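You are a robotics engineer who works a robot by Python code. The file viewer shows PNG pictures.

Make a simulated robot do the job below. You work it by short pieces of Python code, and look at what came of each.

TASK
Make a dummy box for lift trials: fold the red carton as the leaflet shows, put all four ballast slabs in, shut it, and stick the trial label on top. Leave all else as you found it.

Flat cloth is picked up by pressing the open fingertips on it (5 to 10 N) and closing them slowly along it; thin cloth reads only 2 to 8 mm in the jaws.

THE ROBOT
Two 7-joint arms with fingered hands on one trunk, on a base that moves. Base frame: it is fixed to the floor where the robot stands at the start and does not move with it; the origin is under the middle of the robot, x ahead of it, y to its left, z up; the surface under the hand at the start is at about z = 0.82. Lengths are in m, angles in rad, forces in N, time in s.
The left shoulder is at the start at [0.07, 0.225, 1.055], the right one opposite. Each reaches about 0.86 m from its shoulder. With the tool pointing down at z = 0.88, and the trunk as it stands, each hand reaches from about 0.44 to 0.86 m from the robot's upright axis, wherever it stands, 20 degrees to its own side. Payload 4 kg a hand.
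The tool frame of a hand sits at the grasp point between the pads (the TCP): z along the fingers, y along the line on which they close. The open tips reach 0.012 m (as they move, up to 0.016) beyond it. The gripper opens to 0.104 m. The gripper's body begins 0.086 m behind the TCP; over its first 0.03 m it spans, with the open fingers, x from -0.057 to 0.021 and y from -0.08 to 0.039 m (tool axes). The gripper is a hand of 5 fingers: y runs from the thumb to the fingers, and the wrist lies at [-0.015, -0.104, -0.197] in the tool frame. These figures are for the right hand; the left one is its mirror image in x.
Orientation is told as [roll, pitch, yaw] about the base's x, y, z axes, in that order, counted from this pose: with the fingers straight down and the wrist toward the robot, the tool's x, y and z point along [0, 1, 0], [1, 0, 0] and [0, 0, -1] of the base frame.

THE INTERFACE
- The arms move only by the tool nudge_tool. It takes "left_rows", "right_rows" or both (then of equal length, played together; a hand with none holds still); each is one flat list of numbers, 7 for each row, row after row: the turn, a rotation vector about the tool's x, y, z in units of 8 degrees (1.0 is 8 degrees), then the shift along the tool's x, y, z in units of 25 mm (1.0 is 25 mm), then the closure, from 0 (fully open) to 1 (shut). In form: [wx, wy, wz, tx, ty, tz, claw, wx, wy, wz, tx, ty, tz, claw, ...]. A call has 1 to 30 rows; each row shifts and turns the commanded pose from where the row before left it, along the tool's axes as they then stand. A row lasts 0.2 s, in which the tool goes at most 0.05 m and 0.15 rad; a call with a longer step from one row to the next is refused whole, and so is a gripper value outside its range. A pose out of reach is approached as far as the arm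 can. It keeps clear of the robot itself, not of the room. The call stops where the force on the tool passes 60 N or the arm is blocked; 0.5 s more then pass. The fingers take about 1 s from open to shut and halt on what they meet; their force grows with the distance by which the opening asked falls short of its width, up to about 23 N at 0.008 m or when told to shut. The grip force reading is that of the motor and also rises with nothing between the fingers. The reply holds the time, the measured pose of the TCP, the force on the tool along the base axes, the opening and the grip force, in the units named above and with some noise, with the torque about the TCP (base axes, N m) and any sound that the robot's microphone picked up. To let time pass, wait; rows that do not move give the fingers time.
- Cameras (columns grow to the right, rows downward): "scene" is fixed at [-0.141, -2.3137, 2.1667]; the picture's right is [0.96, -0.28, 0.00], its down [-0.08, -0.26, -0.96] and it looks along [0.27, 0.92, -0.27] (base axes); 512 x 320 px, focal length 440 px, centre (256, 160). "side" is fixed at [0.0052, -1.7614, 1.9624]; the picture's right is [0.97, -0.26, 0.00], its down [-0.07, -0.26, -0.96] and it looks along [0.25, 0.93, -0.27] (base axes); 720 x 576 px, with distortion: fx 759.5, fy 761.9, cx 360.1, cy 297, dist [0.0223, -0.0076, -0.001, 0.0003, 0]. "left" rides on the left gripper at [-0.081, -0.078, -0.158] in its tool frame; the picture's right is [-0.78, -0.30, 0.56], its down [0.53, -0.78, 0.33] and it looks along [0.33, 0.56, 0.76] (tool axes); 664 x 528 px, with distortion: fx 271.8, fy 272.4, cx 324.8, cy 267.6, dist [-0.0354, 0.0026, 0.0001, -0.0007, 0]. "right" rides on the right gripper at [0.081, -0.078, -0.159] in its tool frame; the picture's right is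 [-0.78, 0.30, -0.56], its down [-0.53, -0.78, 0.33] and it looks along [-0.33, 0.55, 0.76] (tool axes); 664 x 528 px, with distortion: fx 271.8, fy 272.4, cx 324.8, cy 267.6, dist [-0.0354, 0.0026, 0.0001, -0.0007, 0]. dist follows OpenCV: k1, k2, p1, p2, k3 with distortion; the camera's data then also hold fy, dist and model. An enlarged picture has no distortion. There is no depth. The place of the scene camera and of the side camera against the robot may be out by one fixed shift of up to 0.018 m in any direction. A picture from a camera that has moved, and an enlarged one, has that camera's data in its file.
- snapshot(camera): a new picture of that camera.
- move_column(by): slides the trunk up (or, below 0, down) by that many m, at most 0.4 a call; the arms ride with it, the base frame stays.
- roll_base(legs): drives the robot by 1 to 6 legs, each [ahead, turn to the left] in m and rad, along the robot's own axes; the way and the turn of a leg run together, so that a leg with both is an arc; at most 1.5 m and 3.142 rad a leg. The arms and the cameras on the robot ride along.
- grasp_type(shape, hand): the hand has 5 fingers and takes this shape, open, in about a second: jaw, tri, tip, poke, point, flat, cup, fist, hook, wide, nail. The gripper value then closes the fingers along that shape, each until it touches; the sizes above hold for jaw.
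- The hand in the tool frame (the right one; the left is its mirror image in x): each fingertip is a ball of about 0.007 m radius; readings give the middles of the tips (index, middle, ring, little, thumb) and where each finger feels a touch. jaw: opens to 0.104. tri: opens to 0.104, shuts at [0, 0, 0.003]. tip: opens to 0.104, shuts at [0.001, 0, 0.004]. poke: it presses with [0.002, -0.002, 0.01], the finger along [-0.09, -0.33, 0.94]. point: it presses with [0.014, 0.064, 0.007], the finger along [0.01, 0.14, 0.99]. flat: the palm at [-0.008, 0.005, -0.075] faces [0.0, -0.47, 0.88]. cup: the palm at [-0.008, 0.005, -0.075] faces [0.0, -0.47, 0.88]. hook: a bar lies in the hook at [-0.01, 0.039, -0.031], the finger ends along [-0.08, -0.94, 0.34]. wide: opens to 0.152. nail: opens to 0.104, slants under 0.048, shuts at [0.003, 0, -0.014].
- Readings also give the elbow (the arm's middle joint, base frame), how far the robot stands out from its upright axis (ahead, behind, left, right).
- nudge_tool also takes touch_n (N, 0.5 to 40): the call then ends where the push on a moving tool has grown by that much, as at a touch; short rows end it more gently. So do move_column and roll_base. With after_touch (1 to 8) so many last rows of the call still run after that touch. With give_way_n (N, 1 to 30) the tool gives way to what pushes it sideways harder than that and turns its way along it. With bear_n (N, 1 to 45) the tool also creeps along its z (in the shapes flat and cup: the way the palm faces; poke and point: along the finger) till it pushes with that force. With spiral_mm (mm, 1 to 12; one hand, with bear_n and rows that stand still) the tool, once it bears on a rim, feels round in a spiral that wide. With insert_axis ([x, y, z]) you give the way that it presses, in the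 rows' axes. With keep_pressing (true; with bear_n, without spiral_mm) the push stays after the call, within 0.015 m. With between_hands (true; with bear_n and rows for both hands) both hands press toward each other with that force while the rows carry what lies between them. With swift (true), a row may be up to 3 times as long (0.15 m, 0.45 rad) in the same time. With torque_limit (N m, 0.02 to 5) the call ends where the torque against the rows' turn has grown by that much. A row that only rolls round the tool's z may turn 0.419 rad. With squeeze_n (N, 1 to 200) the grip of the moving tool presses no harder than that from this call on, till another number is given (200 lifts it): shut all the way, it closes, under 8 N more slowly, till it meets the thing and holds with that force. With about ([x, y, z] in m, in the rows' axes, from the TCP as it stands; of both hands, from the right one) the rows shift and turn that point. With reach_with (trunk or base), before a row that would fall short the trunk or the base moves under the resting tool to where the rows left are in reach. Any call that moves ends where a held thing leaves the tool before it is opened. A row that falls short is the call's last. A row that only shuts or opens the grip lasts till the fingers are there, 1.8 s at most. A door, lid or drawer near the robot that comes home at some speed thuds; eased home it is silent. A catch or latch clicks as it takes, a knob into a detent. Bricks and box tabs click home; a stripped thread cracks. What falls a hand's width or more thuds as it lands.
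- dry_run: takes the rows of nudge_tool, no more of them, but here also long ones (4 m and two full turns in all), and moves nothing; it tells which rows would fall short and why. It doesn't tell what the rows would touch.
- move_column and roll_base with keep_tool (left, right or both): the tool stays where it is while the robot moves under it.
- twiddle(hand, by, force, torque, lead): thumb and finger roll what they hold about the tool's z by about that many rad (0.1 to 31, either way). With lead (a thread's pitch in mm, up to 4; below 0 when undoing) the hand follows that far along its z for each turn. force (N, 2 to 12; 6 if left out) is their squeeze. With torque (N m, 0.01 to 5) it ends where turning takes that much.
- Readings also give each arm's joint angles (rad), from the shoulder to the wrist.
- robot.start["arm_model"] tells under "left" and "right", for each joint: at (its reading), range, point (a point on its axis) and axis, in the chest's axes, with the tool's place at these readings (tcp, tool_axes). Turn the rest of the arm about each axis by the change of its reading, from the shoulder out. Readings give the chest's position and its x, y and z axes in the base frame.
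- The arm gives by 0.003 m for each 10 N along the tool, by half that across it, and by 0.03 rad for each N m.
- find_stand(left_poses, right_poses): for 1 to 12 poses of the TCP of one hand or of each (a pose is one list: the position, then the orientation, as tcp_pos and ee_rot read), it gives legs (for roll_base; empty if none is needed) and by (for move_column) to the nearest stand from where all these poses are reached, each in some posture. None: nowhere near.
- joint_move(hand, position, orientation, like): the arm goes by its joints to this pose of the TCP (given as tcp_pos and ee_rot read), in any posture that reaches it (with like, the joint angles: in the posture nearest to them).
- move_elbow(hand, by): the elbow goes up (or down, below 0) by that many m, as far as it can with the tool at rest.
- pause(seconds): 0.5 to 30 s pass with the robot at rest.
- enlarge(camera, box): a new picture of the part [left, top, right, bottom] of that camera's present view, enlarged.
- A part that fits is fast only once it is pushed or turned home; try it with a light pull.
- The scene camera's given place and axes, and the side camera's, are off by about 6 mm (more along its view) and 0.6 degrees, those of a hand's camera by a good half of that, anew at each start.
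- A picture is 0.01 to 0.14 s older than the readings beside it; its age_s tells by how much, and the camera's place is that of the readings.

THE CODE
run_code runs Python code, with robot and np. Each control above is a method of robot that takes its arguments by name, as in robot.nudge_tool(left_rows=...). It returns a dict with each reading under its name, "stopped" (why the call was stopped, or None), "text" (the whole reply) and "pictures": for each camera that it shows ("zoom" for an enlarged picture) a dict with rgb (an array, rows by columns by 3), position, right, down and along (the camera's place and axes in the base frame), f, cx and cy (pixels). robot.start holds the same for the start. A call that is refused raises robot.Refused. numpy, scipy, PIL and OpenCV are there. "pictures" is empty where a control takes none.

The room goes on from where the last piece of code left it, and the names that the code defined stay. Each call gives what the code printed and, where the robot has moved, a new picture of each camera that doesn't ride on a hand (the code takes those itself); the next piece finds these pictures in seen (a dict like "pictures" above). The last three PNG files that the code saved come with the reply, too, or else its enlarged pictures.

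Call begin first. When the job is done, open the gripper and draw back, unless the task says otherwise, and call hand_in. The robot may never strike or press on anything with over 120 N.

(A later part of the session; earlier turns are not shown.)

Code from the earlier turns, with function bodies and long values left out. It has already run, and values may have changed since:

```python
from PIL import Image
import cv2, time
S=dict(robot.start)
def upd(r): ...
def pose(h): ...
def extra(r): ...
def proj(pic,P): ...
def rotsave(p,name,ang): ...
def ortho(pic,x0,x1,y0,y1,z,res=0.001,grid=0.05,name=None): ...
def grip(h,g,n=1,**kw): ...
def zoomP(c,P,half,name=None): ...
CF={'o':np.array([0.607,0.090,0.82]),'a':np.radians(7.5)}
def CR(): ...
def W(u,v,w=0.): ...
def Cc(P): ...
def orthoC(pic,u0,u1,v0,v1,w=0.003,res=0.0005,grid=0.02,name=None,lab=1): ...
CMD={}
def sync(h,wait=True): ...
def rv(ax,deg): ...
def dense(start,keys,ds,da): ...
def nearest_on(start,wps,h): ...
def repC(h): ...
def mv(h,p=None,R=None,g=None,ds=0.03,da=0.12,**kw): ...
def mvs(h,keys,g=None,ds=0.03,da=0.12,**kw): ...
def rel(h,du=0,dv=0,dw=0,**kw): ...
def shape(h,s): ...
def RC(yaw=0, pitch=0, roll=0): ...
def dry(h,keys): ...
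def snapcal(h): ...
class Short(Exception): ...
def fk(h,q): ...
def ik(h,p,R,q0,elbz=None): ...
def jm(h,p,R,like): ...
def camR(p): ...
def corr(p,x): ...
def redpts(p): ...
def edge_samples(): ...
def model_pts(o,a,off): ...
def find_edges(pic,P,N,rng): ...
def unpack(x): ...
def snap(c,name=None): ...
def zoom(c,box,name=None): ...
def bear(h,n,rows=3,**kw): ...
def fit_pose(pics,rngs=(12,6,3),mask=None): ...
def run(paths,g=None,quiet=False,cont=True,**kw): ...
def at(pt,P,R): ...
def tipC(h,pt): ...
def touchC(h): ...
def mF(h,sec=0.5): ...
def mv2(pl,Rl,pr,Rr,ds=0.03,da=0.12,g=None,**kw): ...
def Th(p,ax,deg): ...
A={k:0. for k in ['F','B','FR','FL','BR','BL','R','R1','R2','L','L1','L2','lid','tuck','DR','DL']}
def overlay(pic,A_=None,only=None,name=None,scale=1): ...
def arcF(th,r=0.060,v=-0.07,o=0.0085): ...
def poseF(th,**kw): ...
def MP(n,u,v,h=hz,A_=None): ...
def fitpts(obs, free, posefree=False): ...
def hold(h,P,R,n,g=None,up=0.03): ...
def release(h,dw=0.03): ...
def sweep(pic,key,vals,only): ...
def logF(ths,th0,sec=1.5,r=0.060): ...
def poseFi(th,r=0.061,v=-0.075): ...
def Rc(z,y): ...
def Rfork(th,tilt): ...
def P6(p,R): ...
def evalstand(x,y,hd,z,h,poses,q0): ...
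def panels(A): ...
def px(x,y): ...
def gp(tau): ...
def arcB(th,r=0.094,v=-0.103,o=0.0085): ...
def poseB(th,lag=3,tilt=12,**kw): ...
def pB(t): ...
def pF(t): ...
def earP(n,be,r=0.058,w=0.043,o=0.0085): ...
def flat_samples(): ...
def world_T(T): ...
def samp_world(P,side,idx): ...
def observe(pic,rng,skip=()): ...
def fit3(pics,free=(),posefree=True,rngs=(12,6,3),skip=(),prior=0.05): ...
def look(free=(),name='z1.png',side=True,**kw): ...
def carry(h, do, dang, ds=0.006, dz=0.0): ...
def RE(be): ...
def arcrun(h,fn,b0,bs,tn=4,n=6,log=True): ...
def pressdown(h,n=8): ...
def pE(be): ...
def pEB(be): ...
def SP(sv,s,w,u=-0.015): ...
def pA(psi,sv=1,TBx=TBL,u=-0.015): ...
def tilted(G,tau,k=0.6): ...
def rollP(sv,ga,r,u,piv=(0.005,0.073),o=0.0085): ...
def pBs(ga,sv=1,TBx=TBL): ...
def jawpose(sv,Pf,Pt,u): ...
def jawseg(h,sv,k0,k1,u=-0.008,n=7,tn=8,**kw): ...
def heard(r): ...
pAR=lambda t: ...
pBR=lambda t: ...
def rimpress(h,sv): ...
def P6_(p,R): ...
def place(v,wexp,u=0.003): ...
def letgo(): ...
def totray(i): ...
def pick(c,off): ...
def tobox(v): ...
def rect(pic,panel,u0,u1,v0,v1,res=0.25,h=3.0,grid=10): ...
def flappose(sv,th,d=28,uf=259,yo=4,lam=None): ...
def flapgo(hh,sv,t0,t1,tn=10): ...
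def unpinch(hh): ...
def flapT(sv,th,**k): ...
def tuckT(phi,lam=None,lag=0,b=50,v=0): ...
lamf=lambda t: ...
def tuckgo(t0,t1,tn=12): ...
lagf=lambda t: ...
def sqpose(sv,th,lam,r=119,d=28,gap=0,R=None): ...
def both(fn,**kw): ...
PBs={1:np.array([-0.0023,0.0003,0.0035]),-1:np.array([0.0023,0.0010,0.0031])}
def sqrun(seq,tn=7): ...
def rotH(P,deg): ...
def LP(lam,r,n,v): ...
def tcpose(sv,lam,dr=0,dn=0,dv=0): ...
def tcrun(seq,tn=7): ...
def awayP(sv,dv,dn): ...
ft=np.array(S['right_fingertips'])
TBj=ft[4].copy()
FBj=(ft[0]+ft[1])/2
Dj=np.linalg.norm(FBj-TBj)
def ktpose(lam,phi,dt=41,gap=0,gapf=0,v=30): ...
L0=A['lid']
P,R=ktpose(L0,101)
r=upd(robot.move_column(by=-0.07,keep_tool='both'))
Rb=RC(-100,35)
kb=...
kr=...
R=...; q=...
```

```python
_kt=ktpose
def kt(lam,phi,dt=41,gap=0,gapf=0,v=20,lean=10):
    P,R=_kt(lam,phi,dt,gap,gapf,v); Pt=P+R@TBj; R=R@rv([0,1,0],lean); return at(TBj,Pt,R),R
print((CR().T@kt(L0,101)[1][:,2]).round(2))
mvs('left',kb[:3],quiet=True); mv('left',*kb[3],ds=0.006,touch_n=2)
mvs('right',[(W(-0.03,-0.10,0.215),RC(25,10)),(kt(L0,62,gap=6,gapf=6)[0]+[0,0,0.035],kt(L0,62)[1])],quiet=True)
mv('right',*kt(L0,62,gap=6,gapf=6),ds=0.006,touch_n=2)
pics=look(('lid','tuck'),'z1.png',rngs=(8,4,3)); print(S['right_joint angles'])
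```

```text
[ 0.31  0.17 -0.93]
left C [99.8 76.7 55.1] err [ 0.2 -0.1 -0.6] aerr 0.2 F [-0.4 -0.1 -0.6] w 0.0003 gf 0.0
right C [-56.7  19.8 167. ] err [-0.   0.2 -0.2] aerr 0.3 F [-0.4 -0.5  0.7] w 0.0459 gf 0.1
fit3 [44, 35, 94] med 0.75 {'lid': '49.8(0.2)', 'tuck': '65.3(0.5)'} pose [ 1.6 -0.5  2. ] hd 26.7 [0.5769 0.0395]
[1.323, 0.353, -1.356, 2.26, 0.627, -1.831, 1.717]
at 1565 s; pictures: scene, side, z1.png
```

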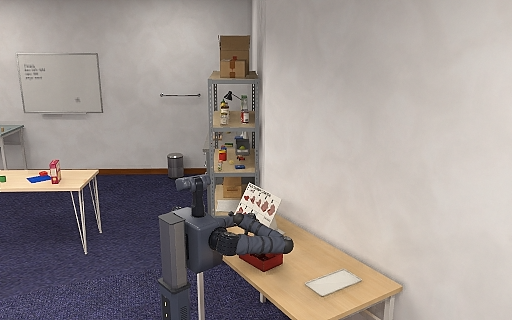

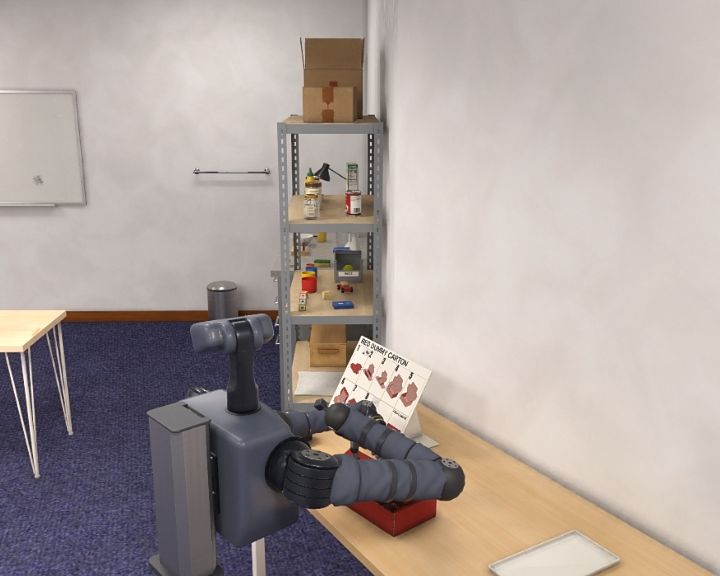

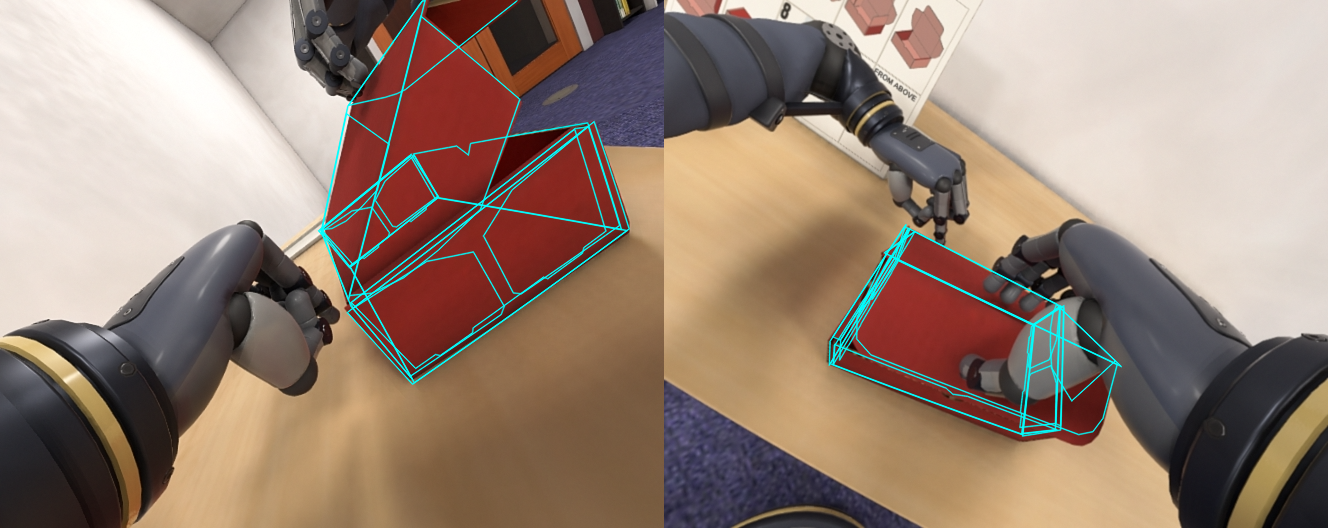

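```python
CF['o']=np.array([0.5753,0.0393,0.82]); CF['a']=np.radians(24.8); A.update(lid=50.5,tuck=62.4)
vis=['base','lid','tuck','L','R','F','DL']
Image.fromarray(np.hstack([overlay(pics[0],only=vis),overlay(pics[1],only=vis)])).save('z1.png')
Image.fromarray(np.hstack([pics[0]['rgb'],pics[1]['rgb']])).save('z2.png')
```

```text
at 1565 s; pictures: z1.png, z2.png
```

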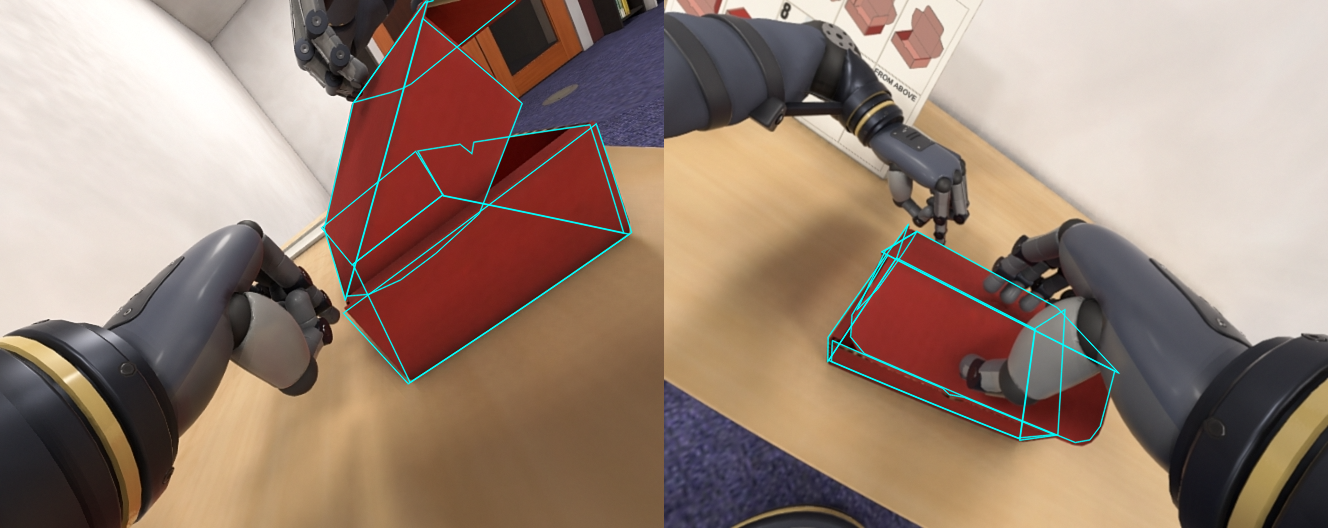

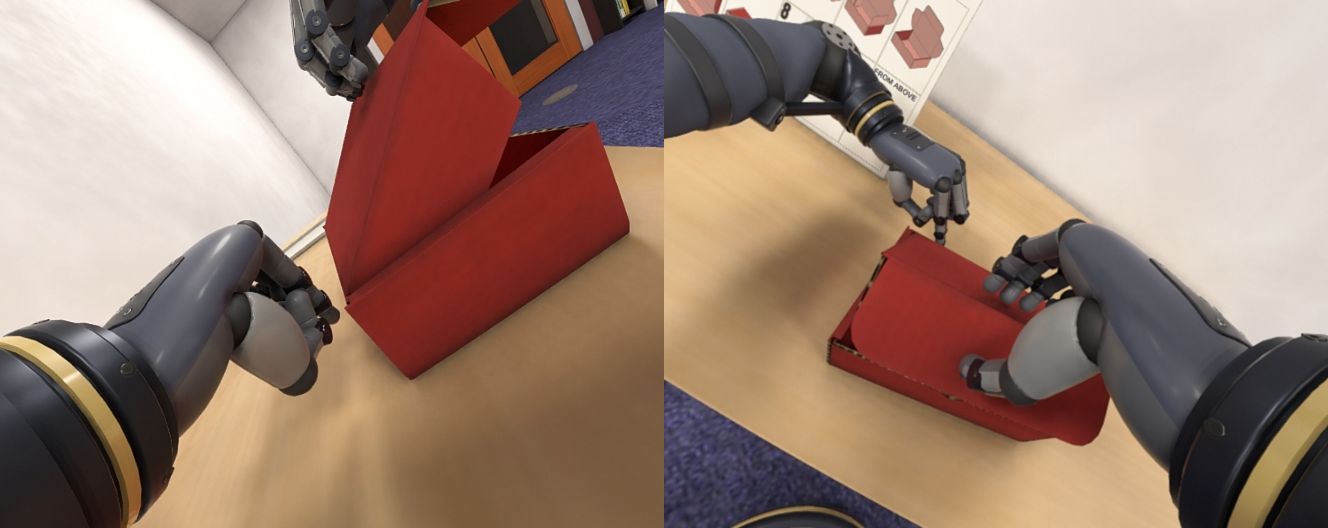

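```python
mv('left',at(PBs[1],W(0.0865,0.072,0.053),Rb),Rb,ds=0.002,touch_n=1.5)
def ktT(lt,phi,B,**k):
    old=A['B']; A['B']=B
    try: return kt(lt+90-B,phi,**k)
    finally: A['B']=old
def ktrun(seq,tn=8,**k):
    r=run({'right':[ktT(*s,**k) for s in seq]},touch_n=tn,cont=False,quiet=True); upd(robot.pause(seconds=0.5))
    p,R=pose('right'); ft=S['right_fingertips']
    print('thumb',(Cc(p+R@np.array(ft[4]))*1000).round(1),'idx',(Cc(p+R@np.array(ft[0]))*1000).round(1),'err',((p-CMD['right'][0])@CR()*1000).round(1),'FR',(np.array(S['right_mean force'])@CR()).round(2),'FL',(np.array(S['left_mean force'])@CR()).round(2))
    print(r['stopped'],heard(r),[l for l in r['text'].split('\n') if '_touch' in l]); return r
def see(name='z1.png'):
    pl=snap('left'); pr=snap('right')
    Image.fromarray(np.vstack([np.hstack([pl['rgb'],pr['rgb']]),np.hstack([overlay(pl,only=vis),overlay(pr,only=vis)])])).save(name); return [pl,pr]
mv('right',*ktT(52,62.4,91.4),ds=0.002,touch_n=3,quiet=True)
ktrun([(52+6*s,62.4+33*s,91.4-3*s) for s in np.linspace(0,1,15)[1:]])
A.update(B=88.4,lid=59.6,tuck=95.4); pics=see()
```

```text
left C [90.1 73.2 55.3] err [ 0.9 -0.7 -0.4] aerr 0.3 F [-1.   0.6  0.1] w 0.0003 gf 0.1
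thumb [-76.6  22.3 116.6] idx [-20.8  28.7 142.3] err [-0.9  2.   0.2] FR [-3.42 -0.7   1.91] FL [ 1.09 -0.13 -0.09]
None [] ['left_touch: [[-0.0099, 0.0086, -0.0149], -, -, -, -]', 'right_touch: [-, -, -, -, [-0.0009, -0.029, 0.0078]]']
at 1572 s; pictures: scene, side, z1.png
```

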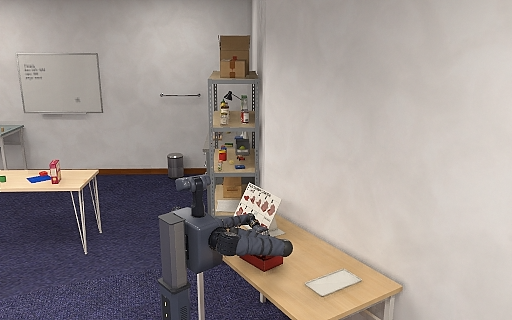

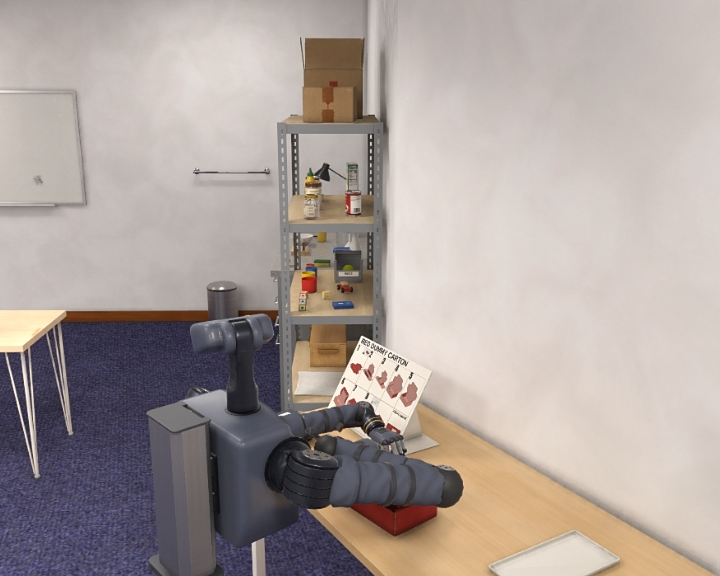

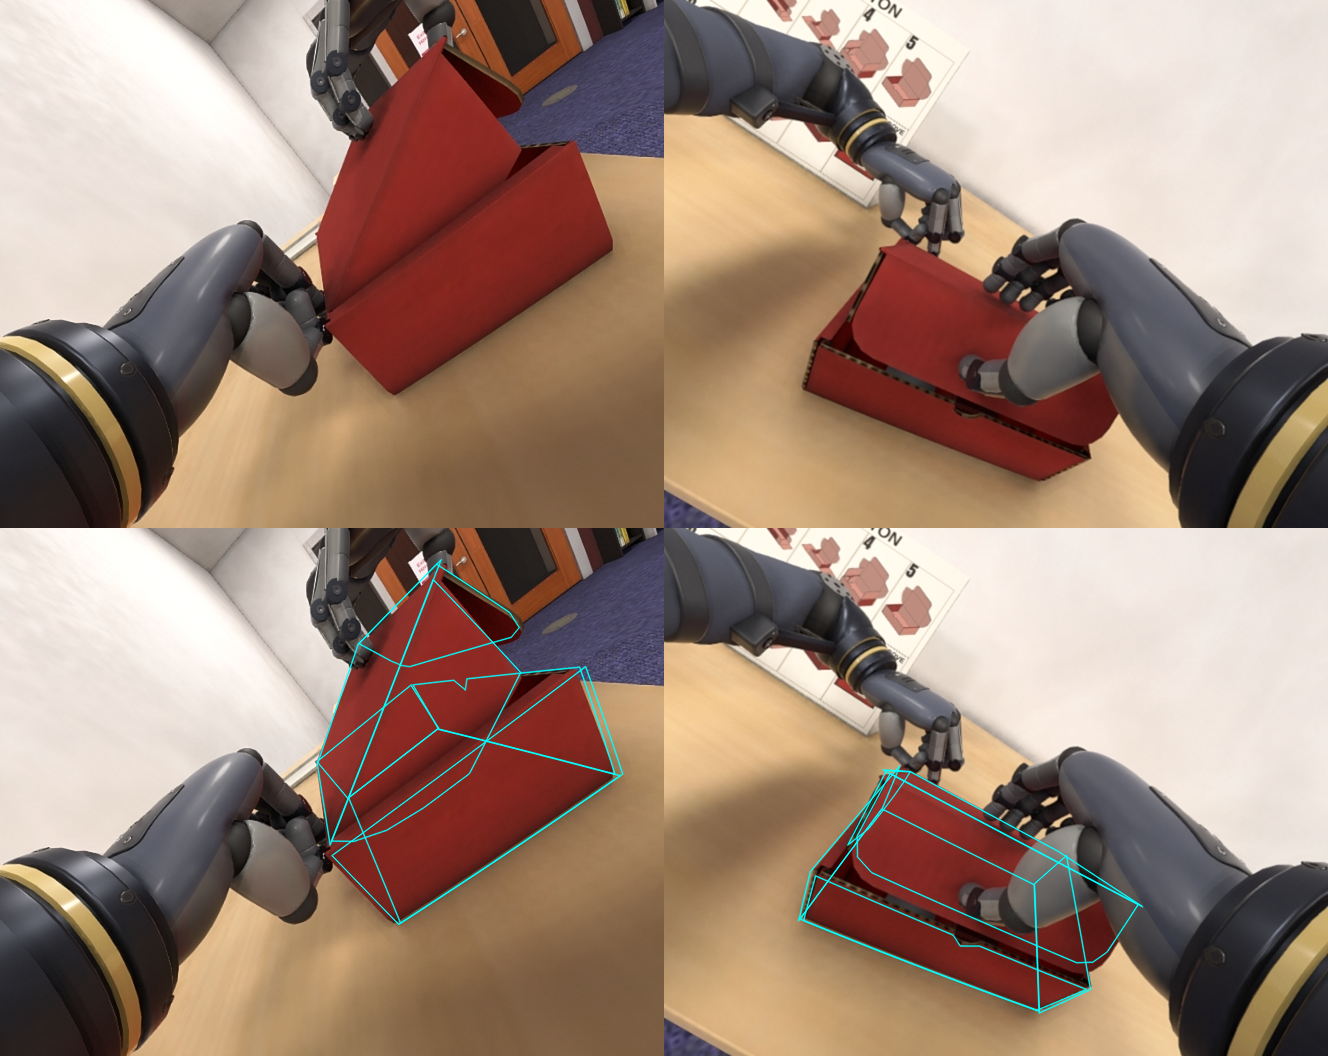

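```python
pl,pr=pics
obs=[(pl,'L',-78,185.5,575,142,0),(pl,'L',-78,116,612,249,0),(pl,'L',78,116,394,393,0),(pl,'lid',296,104.5,443,41,0),(pl,'DL',268,164,521,148,0),
     (pr,'L',-78,116,140,387,0),(pr,'R',-78,-116,377,480,0),(pr,'R',-78,-185.5,426,459,0),(pr,'L',-78,185.5,152,341,0),(pr,'lid',296,104.5,217,249,0)]
fitpts(obs,['lid','B'],posefree=True); print(CF)
for t in (90,93,96,99):
    A['tuck']=t; print(t,proj(pr,W(*MP('tuck',357.5,80,0))).round(),proj(pr,W(*MP('tuck',357.5,-75,0))).round(),proj(pl,W(*MP('tuck',352,94,0))).round(),(MP('tuck',357.5,0,0)*1000).round(1))
a=zoom('left',[420,30,640,205]); b=zoom('right',[120,280,330,447])
A['tuck']=94
Image.fromarray(np.vstack([np.hstack([a['rgb'],b['rgb']]),np.hstack([overlay(a,only=vis),overlay(b,only=vis)])])).save('z1.png')
```

```text
{'lid': np.float64(58.5), 'B': np.float64(91.4)} [ 4.6 -1.5 -0.1] res [ 0.3  1.5  1.4 -0.2 -1.4  3.7  0.7 -3.   0.7  3.2 -0.6  2.   1.6  1.8  3.6 -0.7 -0.  -1.   4.1  0. ]
{'o': array([0.5799, 0.0378, 0.82  ]), 'a': np.float64(0.4317769505574482)}
90 [209. 358.] [408. 444.] [527.  95.] [-87.5   0.   93.6]
93 [210. 356.] [406. 440.] [524. 101.] [-84.7   0.   92. ]
96 [212. 353.] [405. 437.] [521. 106.] [-81.9   0.   90.5]
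99 [213. 351.] [403. 434.] [517. 111.] [-78.9   0.   89.2]
at 1572 s; pictures: z1.png
```

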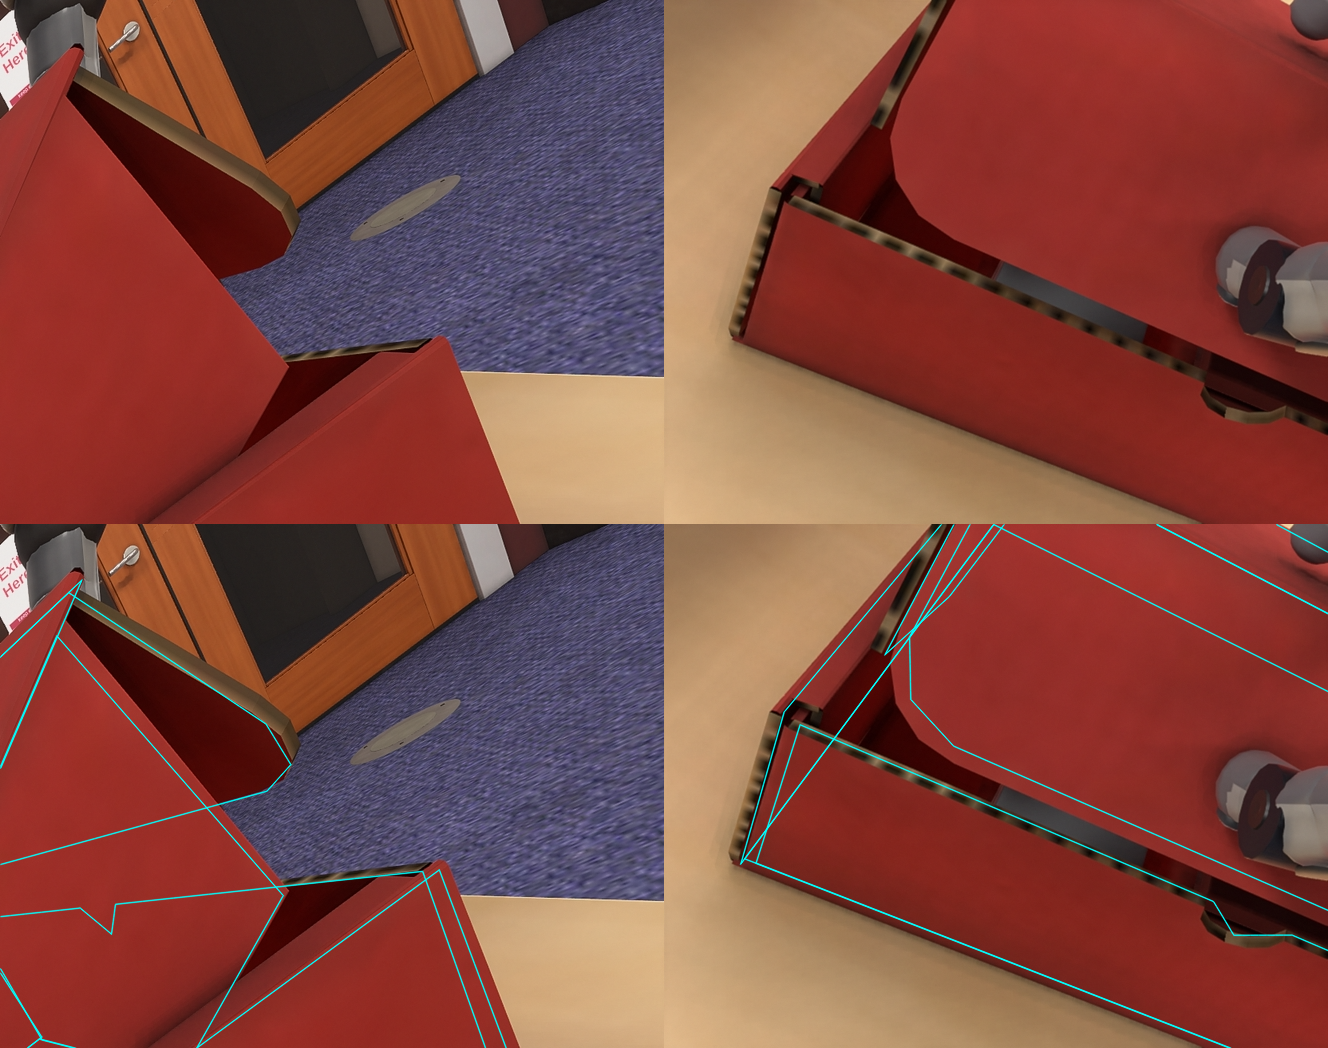

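```python
A['B']=91.4
p,R=pose('right'); print('thumb now',(Cc(p+R@TBj)*1000).round(1))
for ph in (91,93,104):
    P,R=ktT(59.5,ph,91.4); print(ph,(Cc(P+R@TBj)*1000).round(1))
ktrun([(59+2*s,93+12*s,91.4) for s in np.linspace(0,1,8)[1:]])
A.update(lid=60.5,tuck=103)
a=zoom('left',[420,30,640,205]); b=zoom('right',[120,280,330,447])
Image.fromarray(np.vstack([np.hstack([a['rgb'],b['rgb']]),np.hstack([overlay(a,only=vis),overlay(b,only=vis)])])).save('z1.png')
```

```text
thumb now [-79.7  25.1 117.6]
91 [-82.4  20.  115.4]
93 [-81.3  20.  114.4]
104 [-74.7  20.  110. ]
thumb [-76.5  20.4 103.4] idx [-22.4  27.4 132.1] err [-1.2  0.7 -1.4] FR [-3.03 -0.1   2.5 ] FL [ 2.13 -0.31  0.32]
None [] ['left_touch: [[-0.0108, 0.0069, -0.0135], -, -, -, -]', 'right_touch: [-, -, -, -, [-0.002, -0.0275, 0.0076]]']
at 1574 s; pictures: scene, side, z1.png
```

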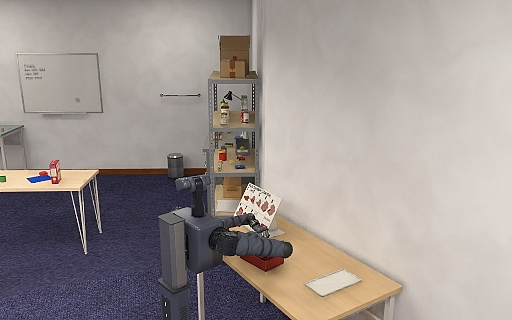

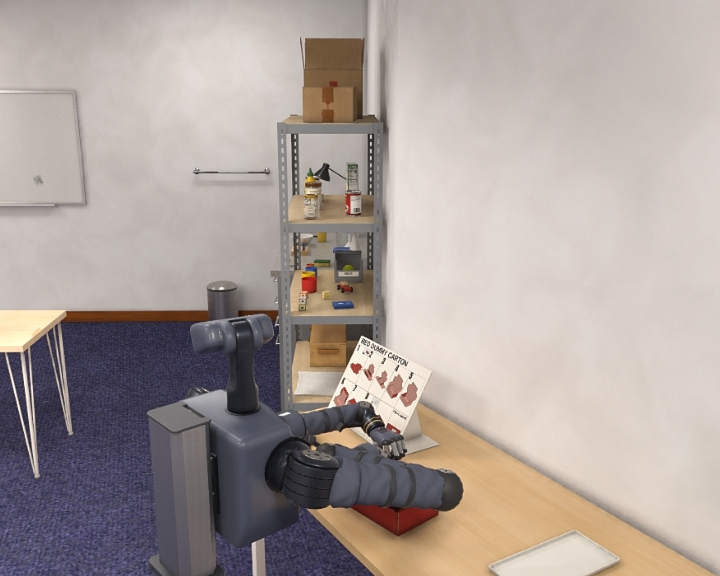

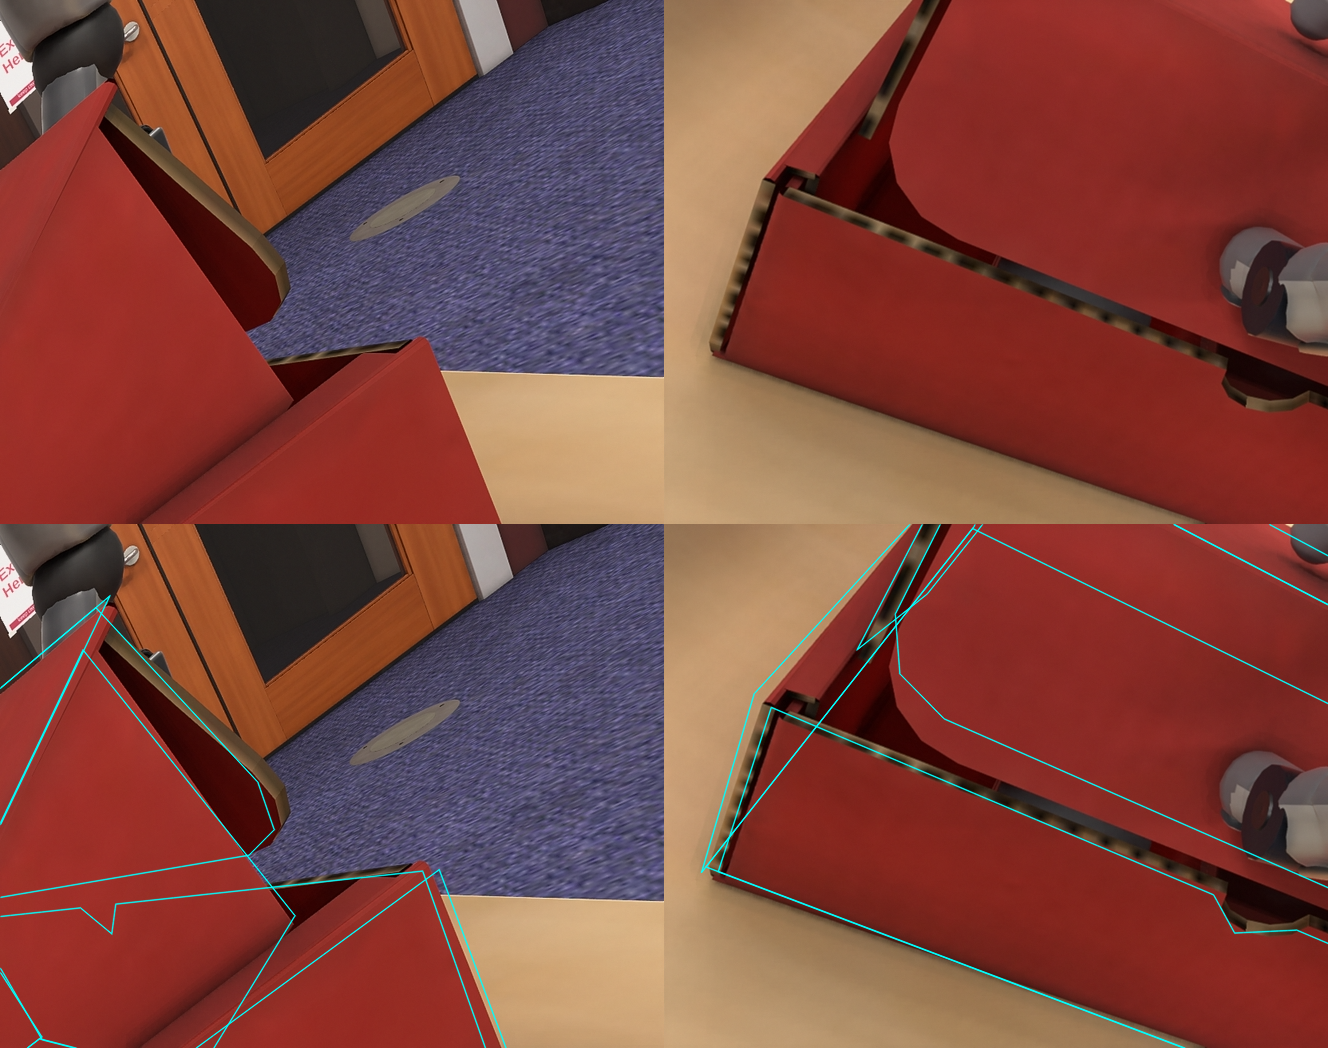

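```python
pl=snap('left'); pr=snap('right')
Image.fromarray(np.hstack([cv2.resize(pl['rgb'][20:420,300:664],None,fx=2,fy=2,interpolation=cv2.INTER_CUBIC),cv2.resize(pr['rgb'][128:528,110:474],None,fx=2,fy=2,interpolation=cv2.INTER_CUBIC)])).save('z2.png')
```

```text
at 1574 s; pictures: z2.png
```

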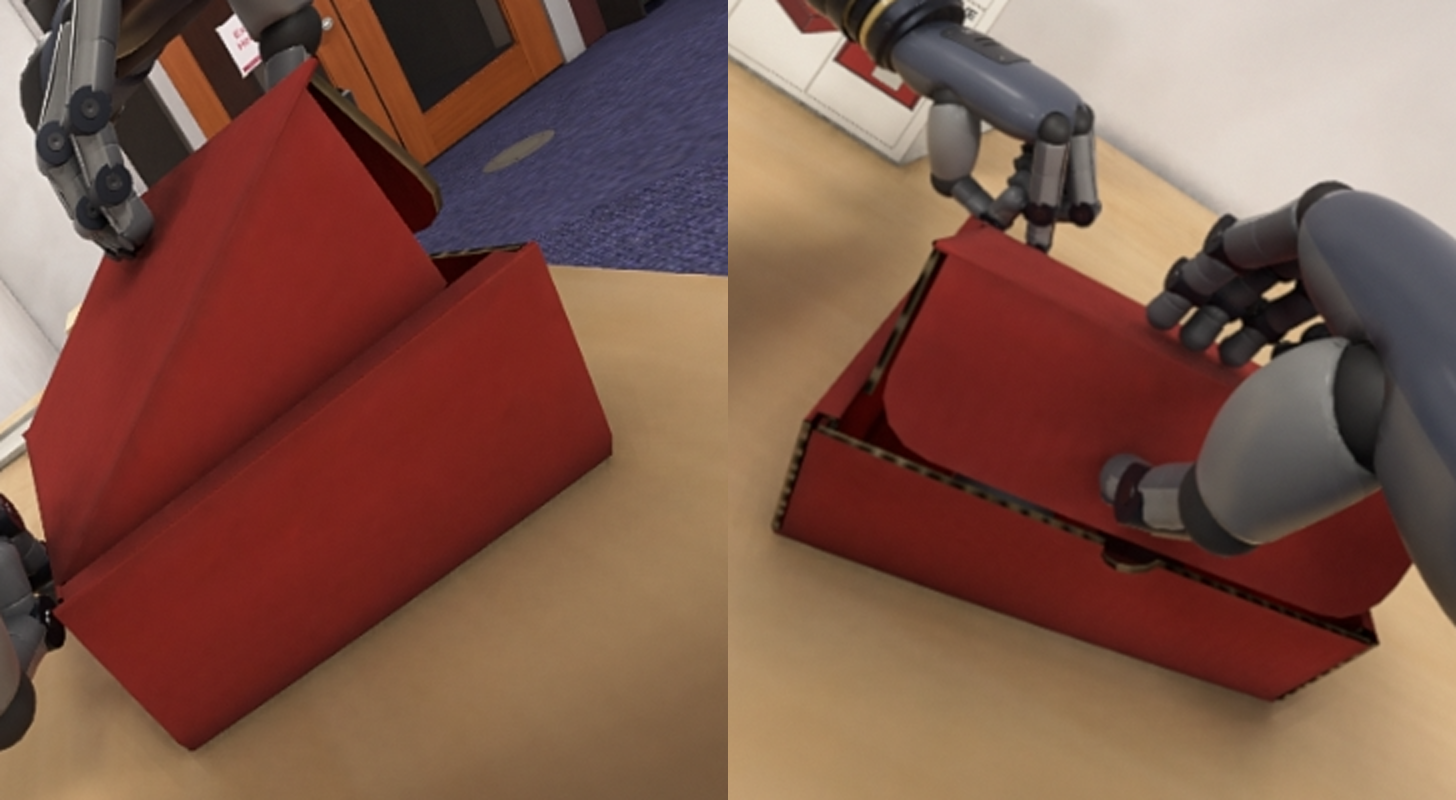

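```python
obs=[(pl,'L',-78,186.5,568.5,142.5,0),(pl,'L',-78,115,606,247.5,0),(pl,'L',78,115,396,394.5,0),(pl,'L',78,186.5,328,323,0),(pl,'lid',297,105.5,457,50,0),(pl,'DL',268.5,163.5,522,162,0),(pl,'B',146.5,-113,313.5,237.5,0),
     (pr,'L',-78,115,134,394,0),(pr,'R',-78,-115,384,478.5,0),(pr,'R',-78,-186.5,435,449.5,0),(pr,'L',-78,186.5,149,337.5,0),(pr,'lid',297,105.5,214,249.5,0)]
fitpts(obs,['lid','B'],posefree=True); print(CF,np.degrees(CF['a']))
print(panels(A)['tuck'][0][:1])
for t in (95,98,101,104):
    A['tuck']=t; tp=MP('tuck',357.5,0,0)*1000; Hh=MP('lid',145.5,0)*1000
    print(t,proj(a,W(*MP('tuck',340,100,0))).round(),proj(a,W(*MP('tuck',352,95,0))).round(),tp.round(1),'lands u',(Hh[0]-np.linalg.norm(tp-Hh)).round(1))
A['tuck']=99
Image.fromarray(np.hstack([overlay(a,only=vis),overlay(b,only=vis)])).save('z1.png')
```

```text
{'lid': np.float64(62.5), 'B': np.float64(90.8)} [ 3.7 -0.5  2. ] res [-1.1 -1.2  0.6 -0.8 -0.9  2.4 -1.2  4.   0.3 -1.5  0.1  0.9 -2.4 -0.1 -1.6  1.5  0.9  2.2  3.9  0.6  0.1 -0.3  1.4  0.7]
{'o': array([0.5837, 0.0373, 0.82  ]), 'a': np.float64(0.4660456269806199)} 26.70244748651781
[[-0.0589 -0.1     0.1381]]
95 [276. 241.] [299. 282.] [-83.    0.   81.5] lands u -83.4
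98 [268. 253.] [289. 296.] [-80.    0.   80.3] lands u -80.3
101 [260. 264.] [279. 310.] [-77.    0.   79.3] lands u -77.2
104 [252. 275.] [268. 322.] [-73.9   0.   78.4] lands u -74.1
at 1574 s; pictures: z1.png
```

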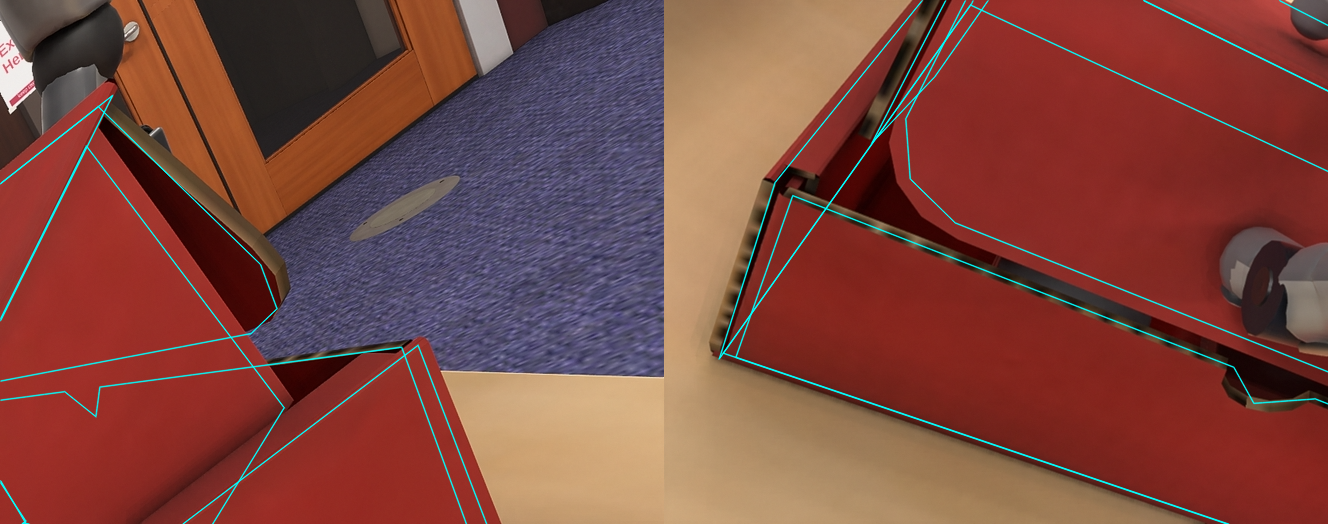

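```python
p,R=pose('right'); Pc,Rc_=CMD['right']
th=Cc(Pc+Rc_@TBj); print('thumb cmd',(th*1000).round(1),'meas',(Cc(p+R@np.array(S['right_fingertips'][4]))*1000).round(1))
for lt,ph in ((63.3,97.5),(63.3,103)):
    P,R_=ktT(lt,ph,90.8); print(ph,(Cc(P+R_@TBj)*1000).round(1))
Rn=ktT(63.3,97.5,90.8,lean=15)[1]
def thP(u,v,w,R): return at(TBj,W(u,v,w),R),R
dry('right',[thP(th[0],0.058,th[2],Rn),thP(th[0]+0.005,0.058,th[2]-0.02,ktT(70,103,90.8,lean=15)[1])])
```

```text
thumb cmd [-77.4  24.7 105.7] meas [-78.9  25.2 103.4]
97.5 [-80.4  20.  102.2]
103 [-76.9  20.  100.3]
every row is in reach
right fingertips at the last pose, as now bent (base frame): [[0.534, 0.084, 0.94], [0.544, 0.07, 0.937], [0.553, 0.056, 0.936], [0.557, 0.038, 0.945], [0.493, 0.055, 0.903]]
at 1574 s; pictures: scene, side
```

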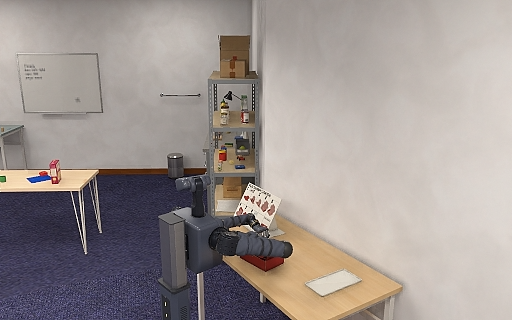

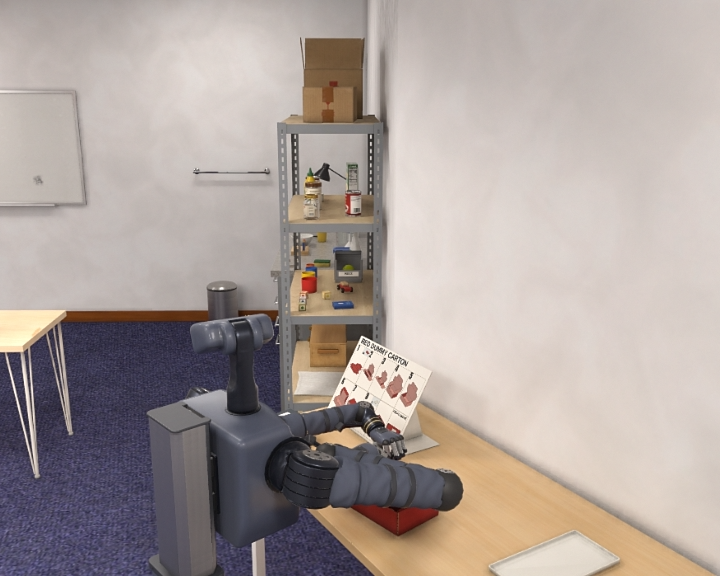

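```python
def thrun(keys,tn=8,ds=0.003):
    r=mvs('right',keys,ds=ds,da=0.04,touch_n=tn,cont=False,quiet=True); upd(robot.pause(seconds=0.5))
    p,R=pose('right'); ft=S['right_fingertips']
    print('thumb',(Cc(p+R@np.array(ft[4]))*1000).round(1),'idx',(Cc(p+R@np.array(ft[0]))*1000).round(1),'FR',(np.array(S['right_mean force'])@CR()).round(2),'FL',(np.array(S['left_mean force'])@CR()).round(2))
    print(r['stopped'],heard(r),[l for l in r['text'].split('\n') if '_touch' in l]); return r
Rn=ktT(63.3,100,90.8,lean=13)[1]
thrun([thP(th[0],0.055,th[2],Rn),thP(th[0]+0.004,0.055,th[2]-0.002,Rn)])
A.update(tuck=103)
a=zoom('left',[420,30,640,205]); b=zoom('right',[130,270,460,528])
Image.fromarray(np.vstack([np.hstack([a['rgb'],cv2.resize(b['rgb'],a['rgb'].shape[1::-1])]),np.hstack([overlay(a,only=vis),cv2.resize(overlay(b,only=vis),a['rgb'].shape[1::-1])])])).save('z1.png')
```

```text
thumb [-75.5  53.8 100.8] idx [-22.4  60.2 132.3] FR [-3.37 -1.46  1.78] FL [ 2.74  1.43 -0.27]
None [] ['left_touch: [[-0.0097, 0.0073, -0.0131], -, -, -, -]', 'right_touch: [-, -, -, -, [-0.0007, -0.0276, 0.0067]]']
at 1577 s; pictures: scene, side, z1.png
```

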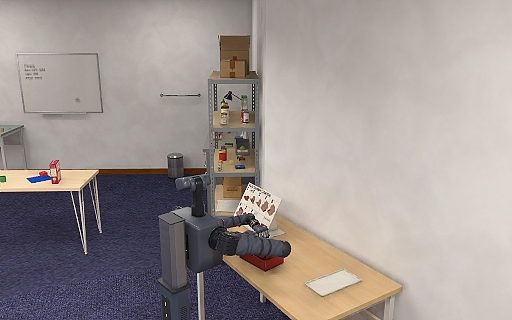

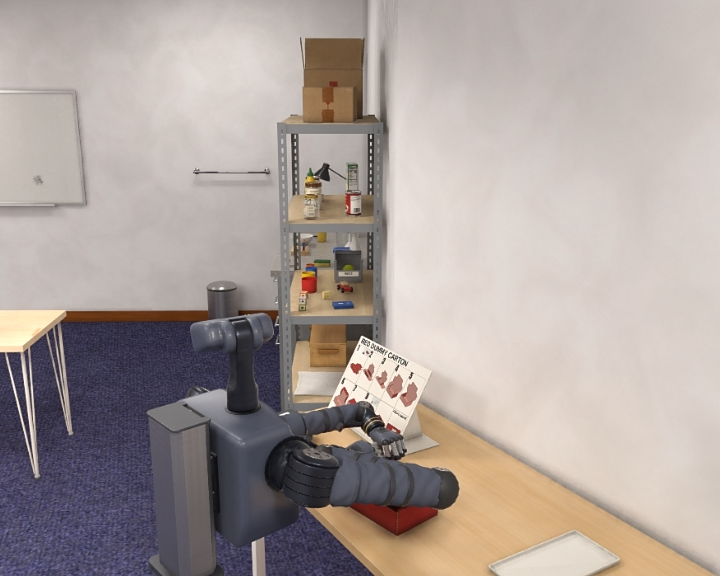

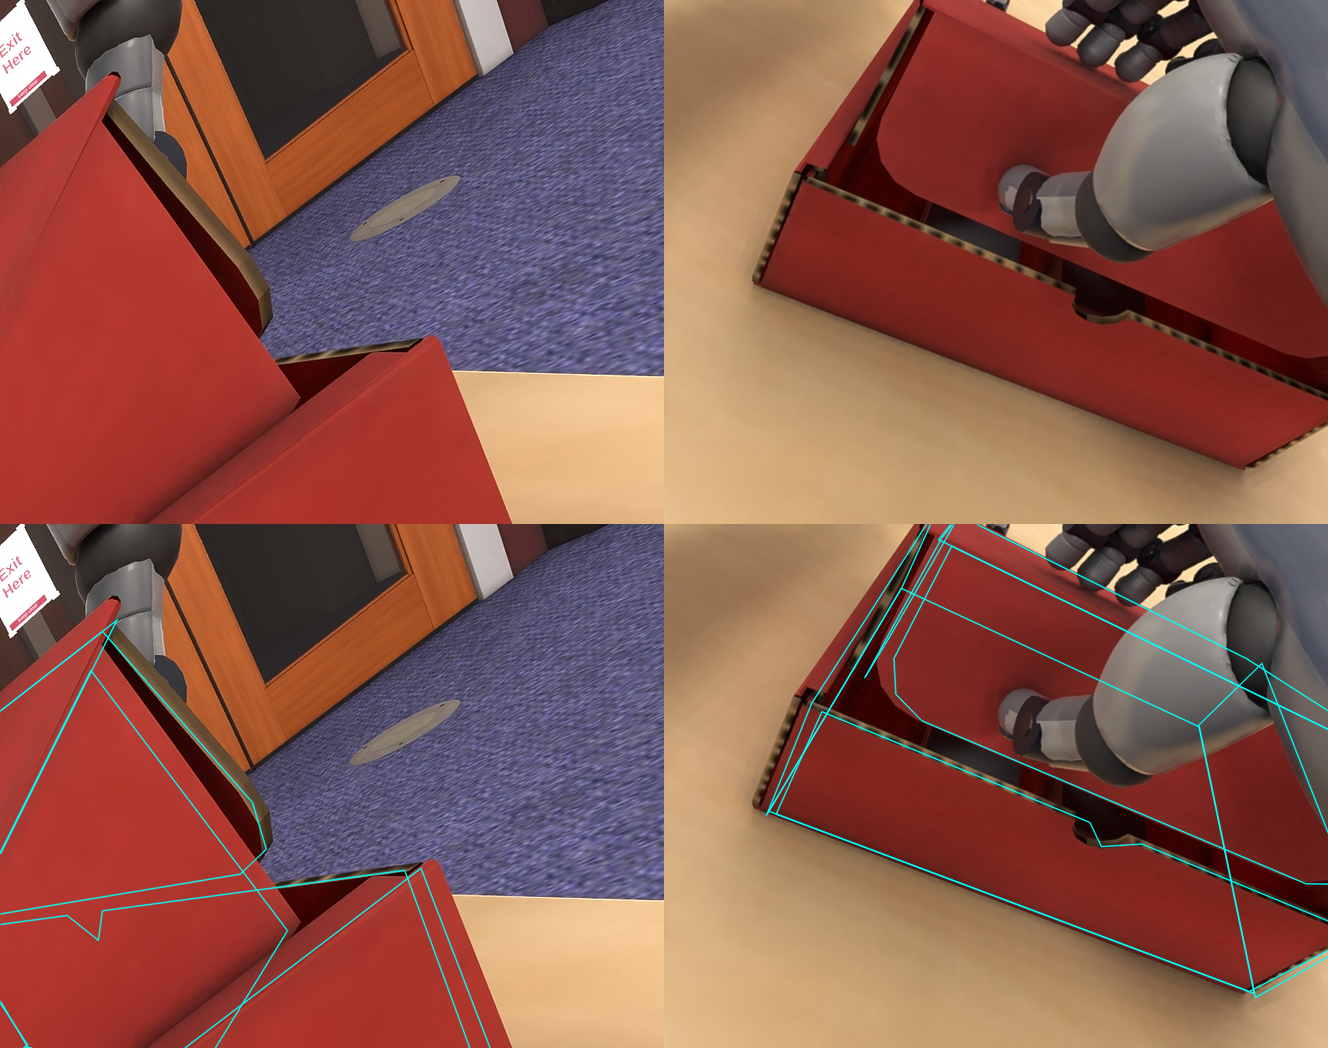

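```python
def rotPose(P,R,deg):
    G=CR()@rv([0,-1,0],deg)@CR().T; return rotH(P,deg),G@R
P,R=CMD['right']
thrun([rotPose(P,R,a) for a in (2,4,6,8)],tn=4,ds=0.002)
A.update(lid=70,tuck=103)
a=zoom('left',[420,30,640,205]); b=zoom('right',[130,270,460,528])
Image.fromarray(np.hstack([a['rgb'],cv2.resize(b['rgb'],a['rgb'].shape[1::-1])])).save('z1.png'); print(S['right_joint angles'])
```

```text
thumb [-78.4  54.   83.3] idx [-30.8  60.  121. ] FR [-2.83 -0.91  1.19] FL [2.73 1.49 0.29]
None [] ['left_touch: [[-0.0097, 0.0069, -0.0131], -, -, -, -]', 'right_touch: [-, -, -, -, [-0.0012, -0.0266, 0.008]]']
[1.229, 0.283, -1.866, 2.236, -0.215, -1.798, 1.906]
at 1581 s; pictures: scene, side, z1.png
```

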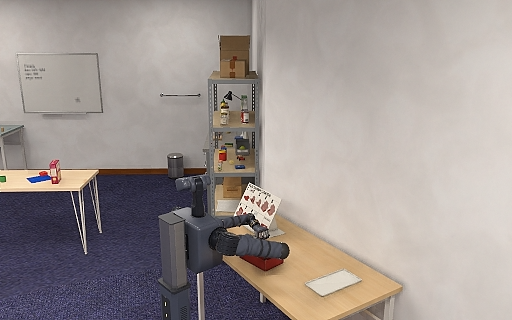

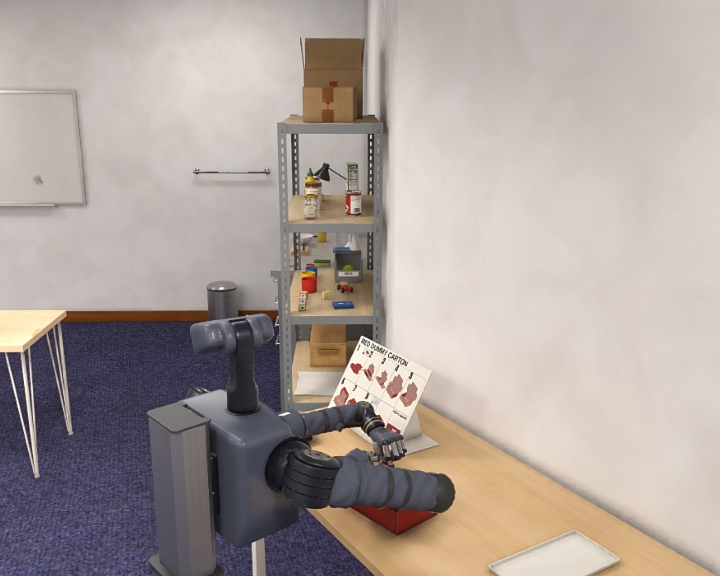

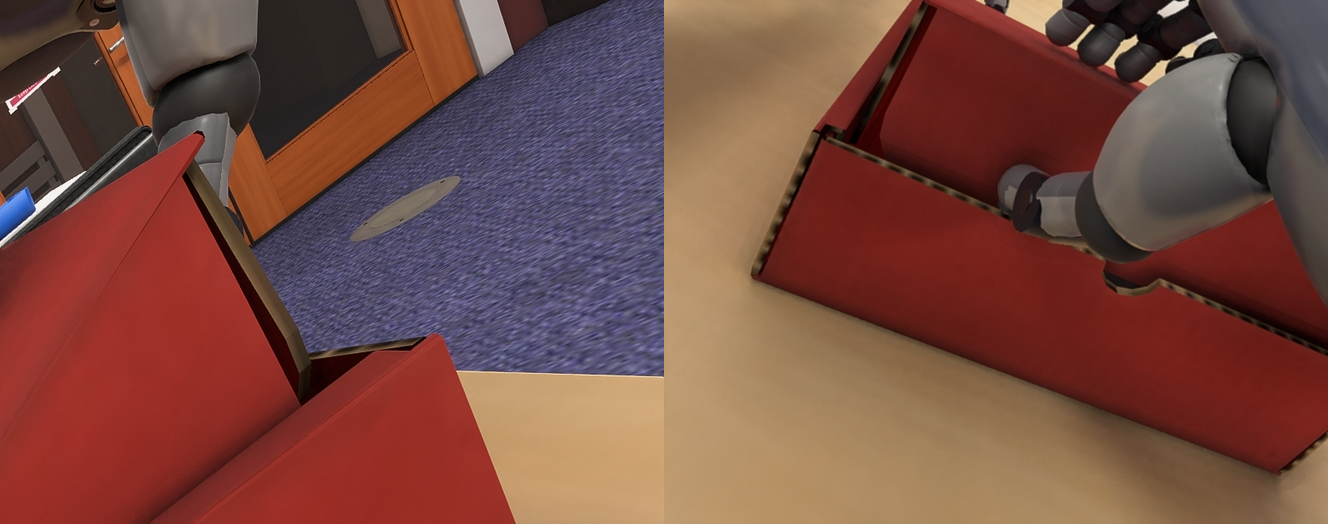

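```python
P,R=CMD['right']; Fb=P+R@FBj; print((Cc(Fb)*1000).round(1))
def fP(u,v,w,pitch,lean=4):
    R=RC(0,pitch)@rv([0,1,0],lean); return at(FBj,W(u,v,w),R),R
f0=Cc(Fb)
thrun([fP(f0[0],f0[1],f0[2]-0.004,32,12),fP(f0[0]-0.001,f0[1],f0[2]-0.008,20,8),fP(f0[0]-0.002,f0[1],f0[2]-0.011,10,4)],tn=8)
a=zoom('left',[420,30,640,205]); b=snap('right')
Image.fromarray(np.hstack([a['rgb'],b['rgb']])).save('z1.png')
```

```text
[-27.6  55.3 119.3]
thumb [-89.1  53.8  96.8] idx [-29.6  60.4 107.5] FR [1.16 0.75 1.91] FL [-0.19  0.11  0.08]
None [] ['right_touch: [-, [-0.015, 0.0277, 0.0119], -, -, -]']
Traceback (most recent call last):
  File "code162", line 7, in <module>
    Image.fromarray(np.hstack([a['rgb'],b['rgb']])).save('z1.png')
                    ~~~~~~~~~^^^^^^^^^^^^^^^^^^^^^
ValueError: all the input array dimensions except for the concatenation axis must match exactly, but along dimension 0, the array at index 0 has size 524 and the array at index 1 has size 528
at 1585 s; pictures: scene, side, 1573_zoom.png
```

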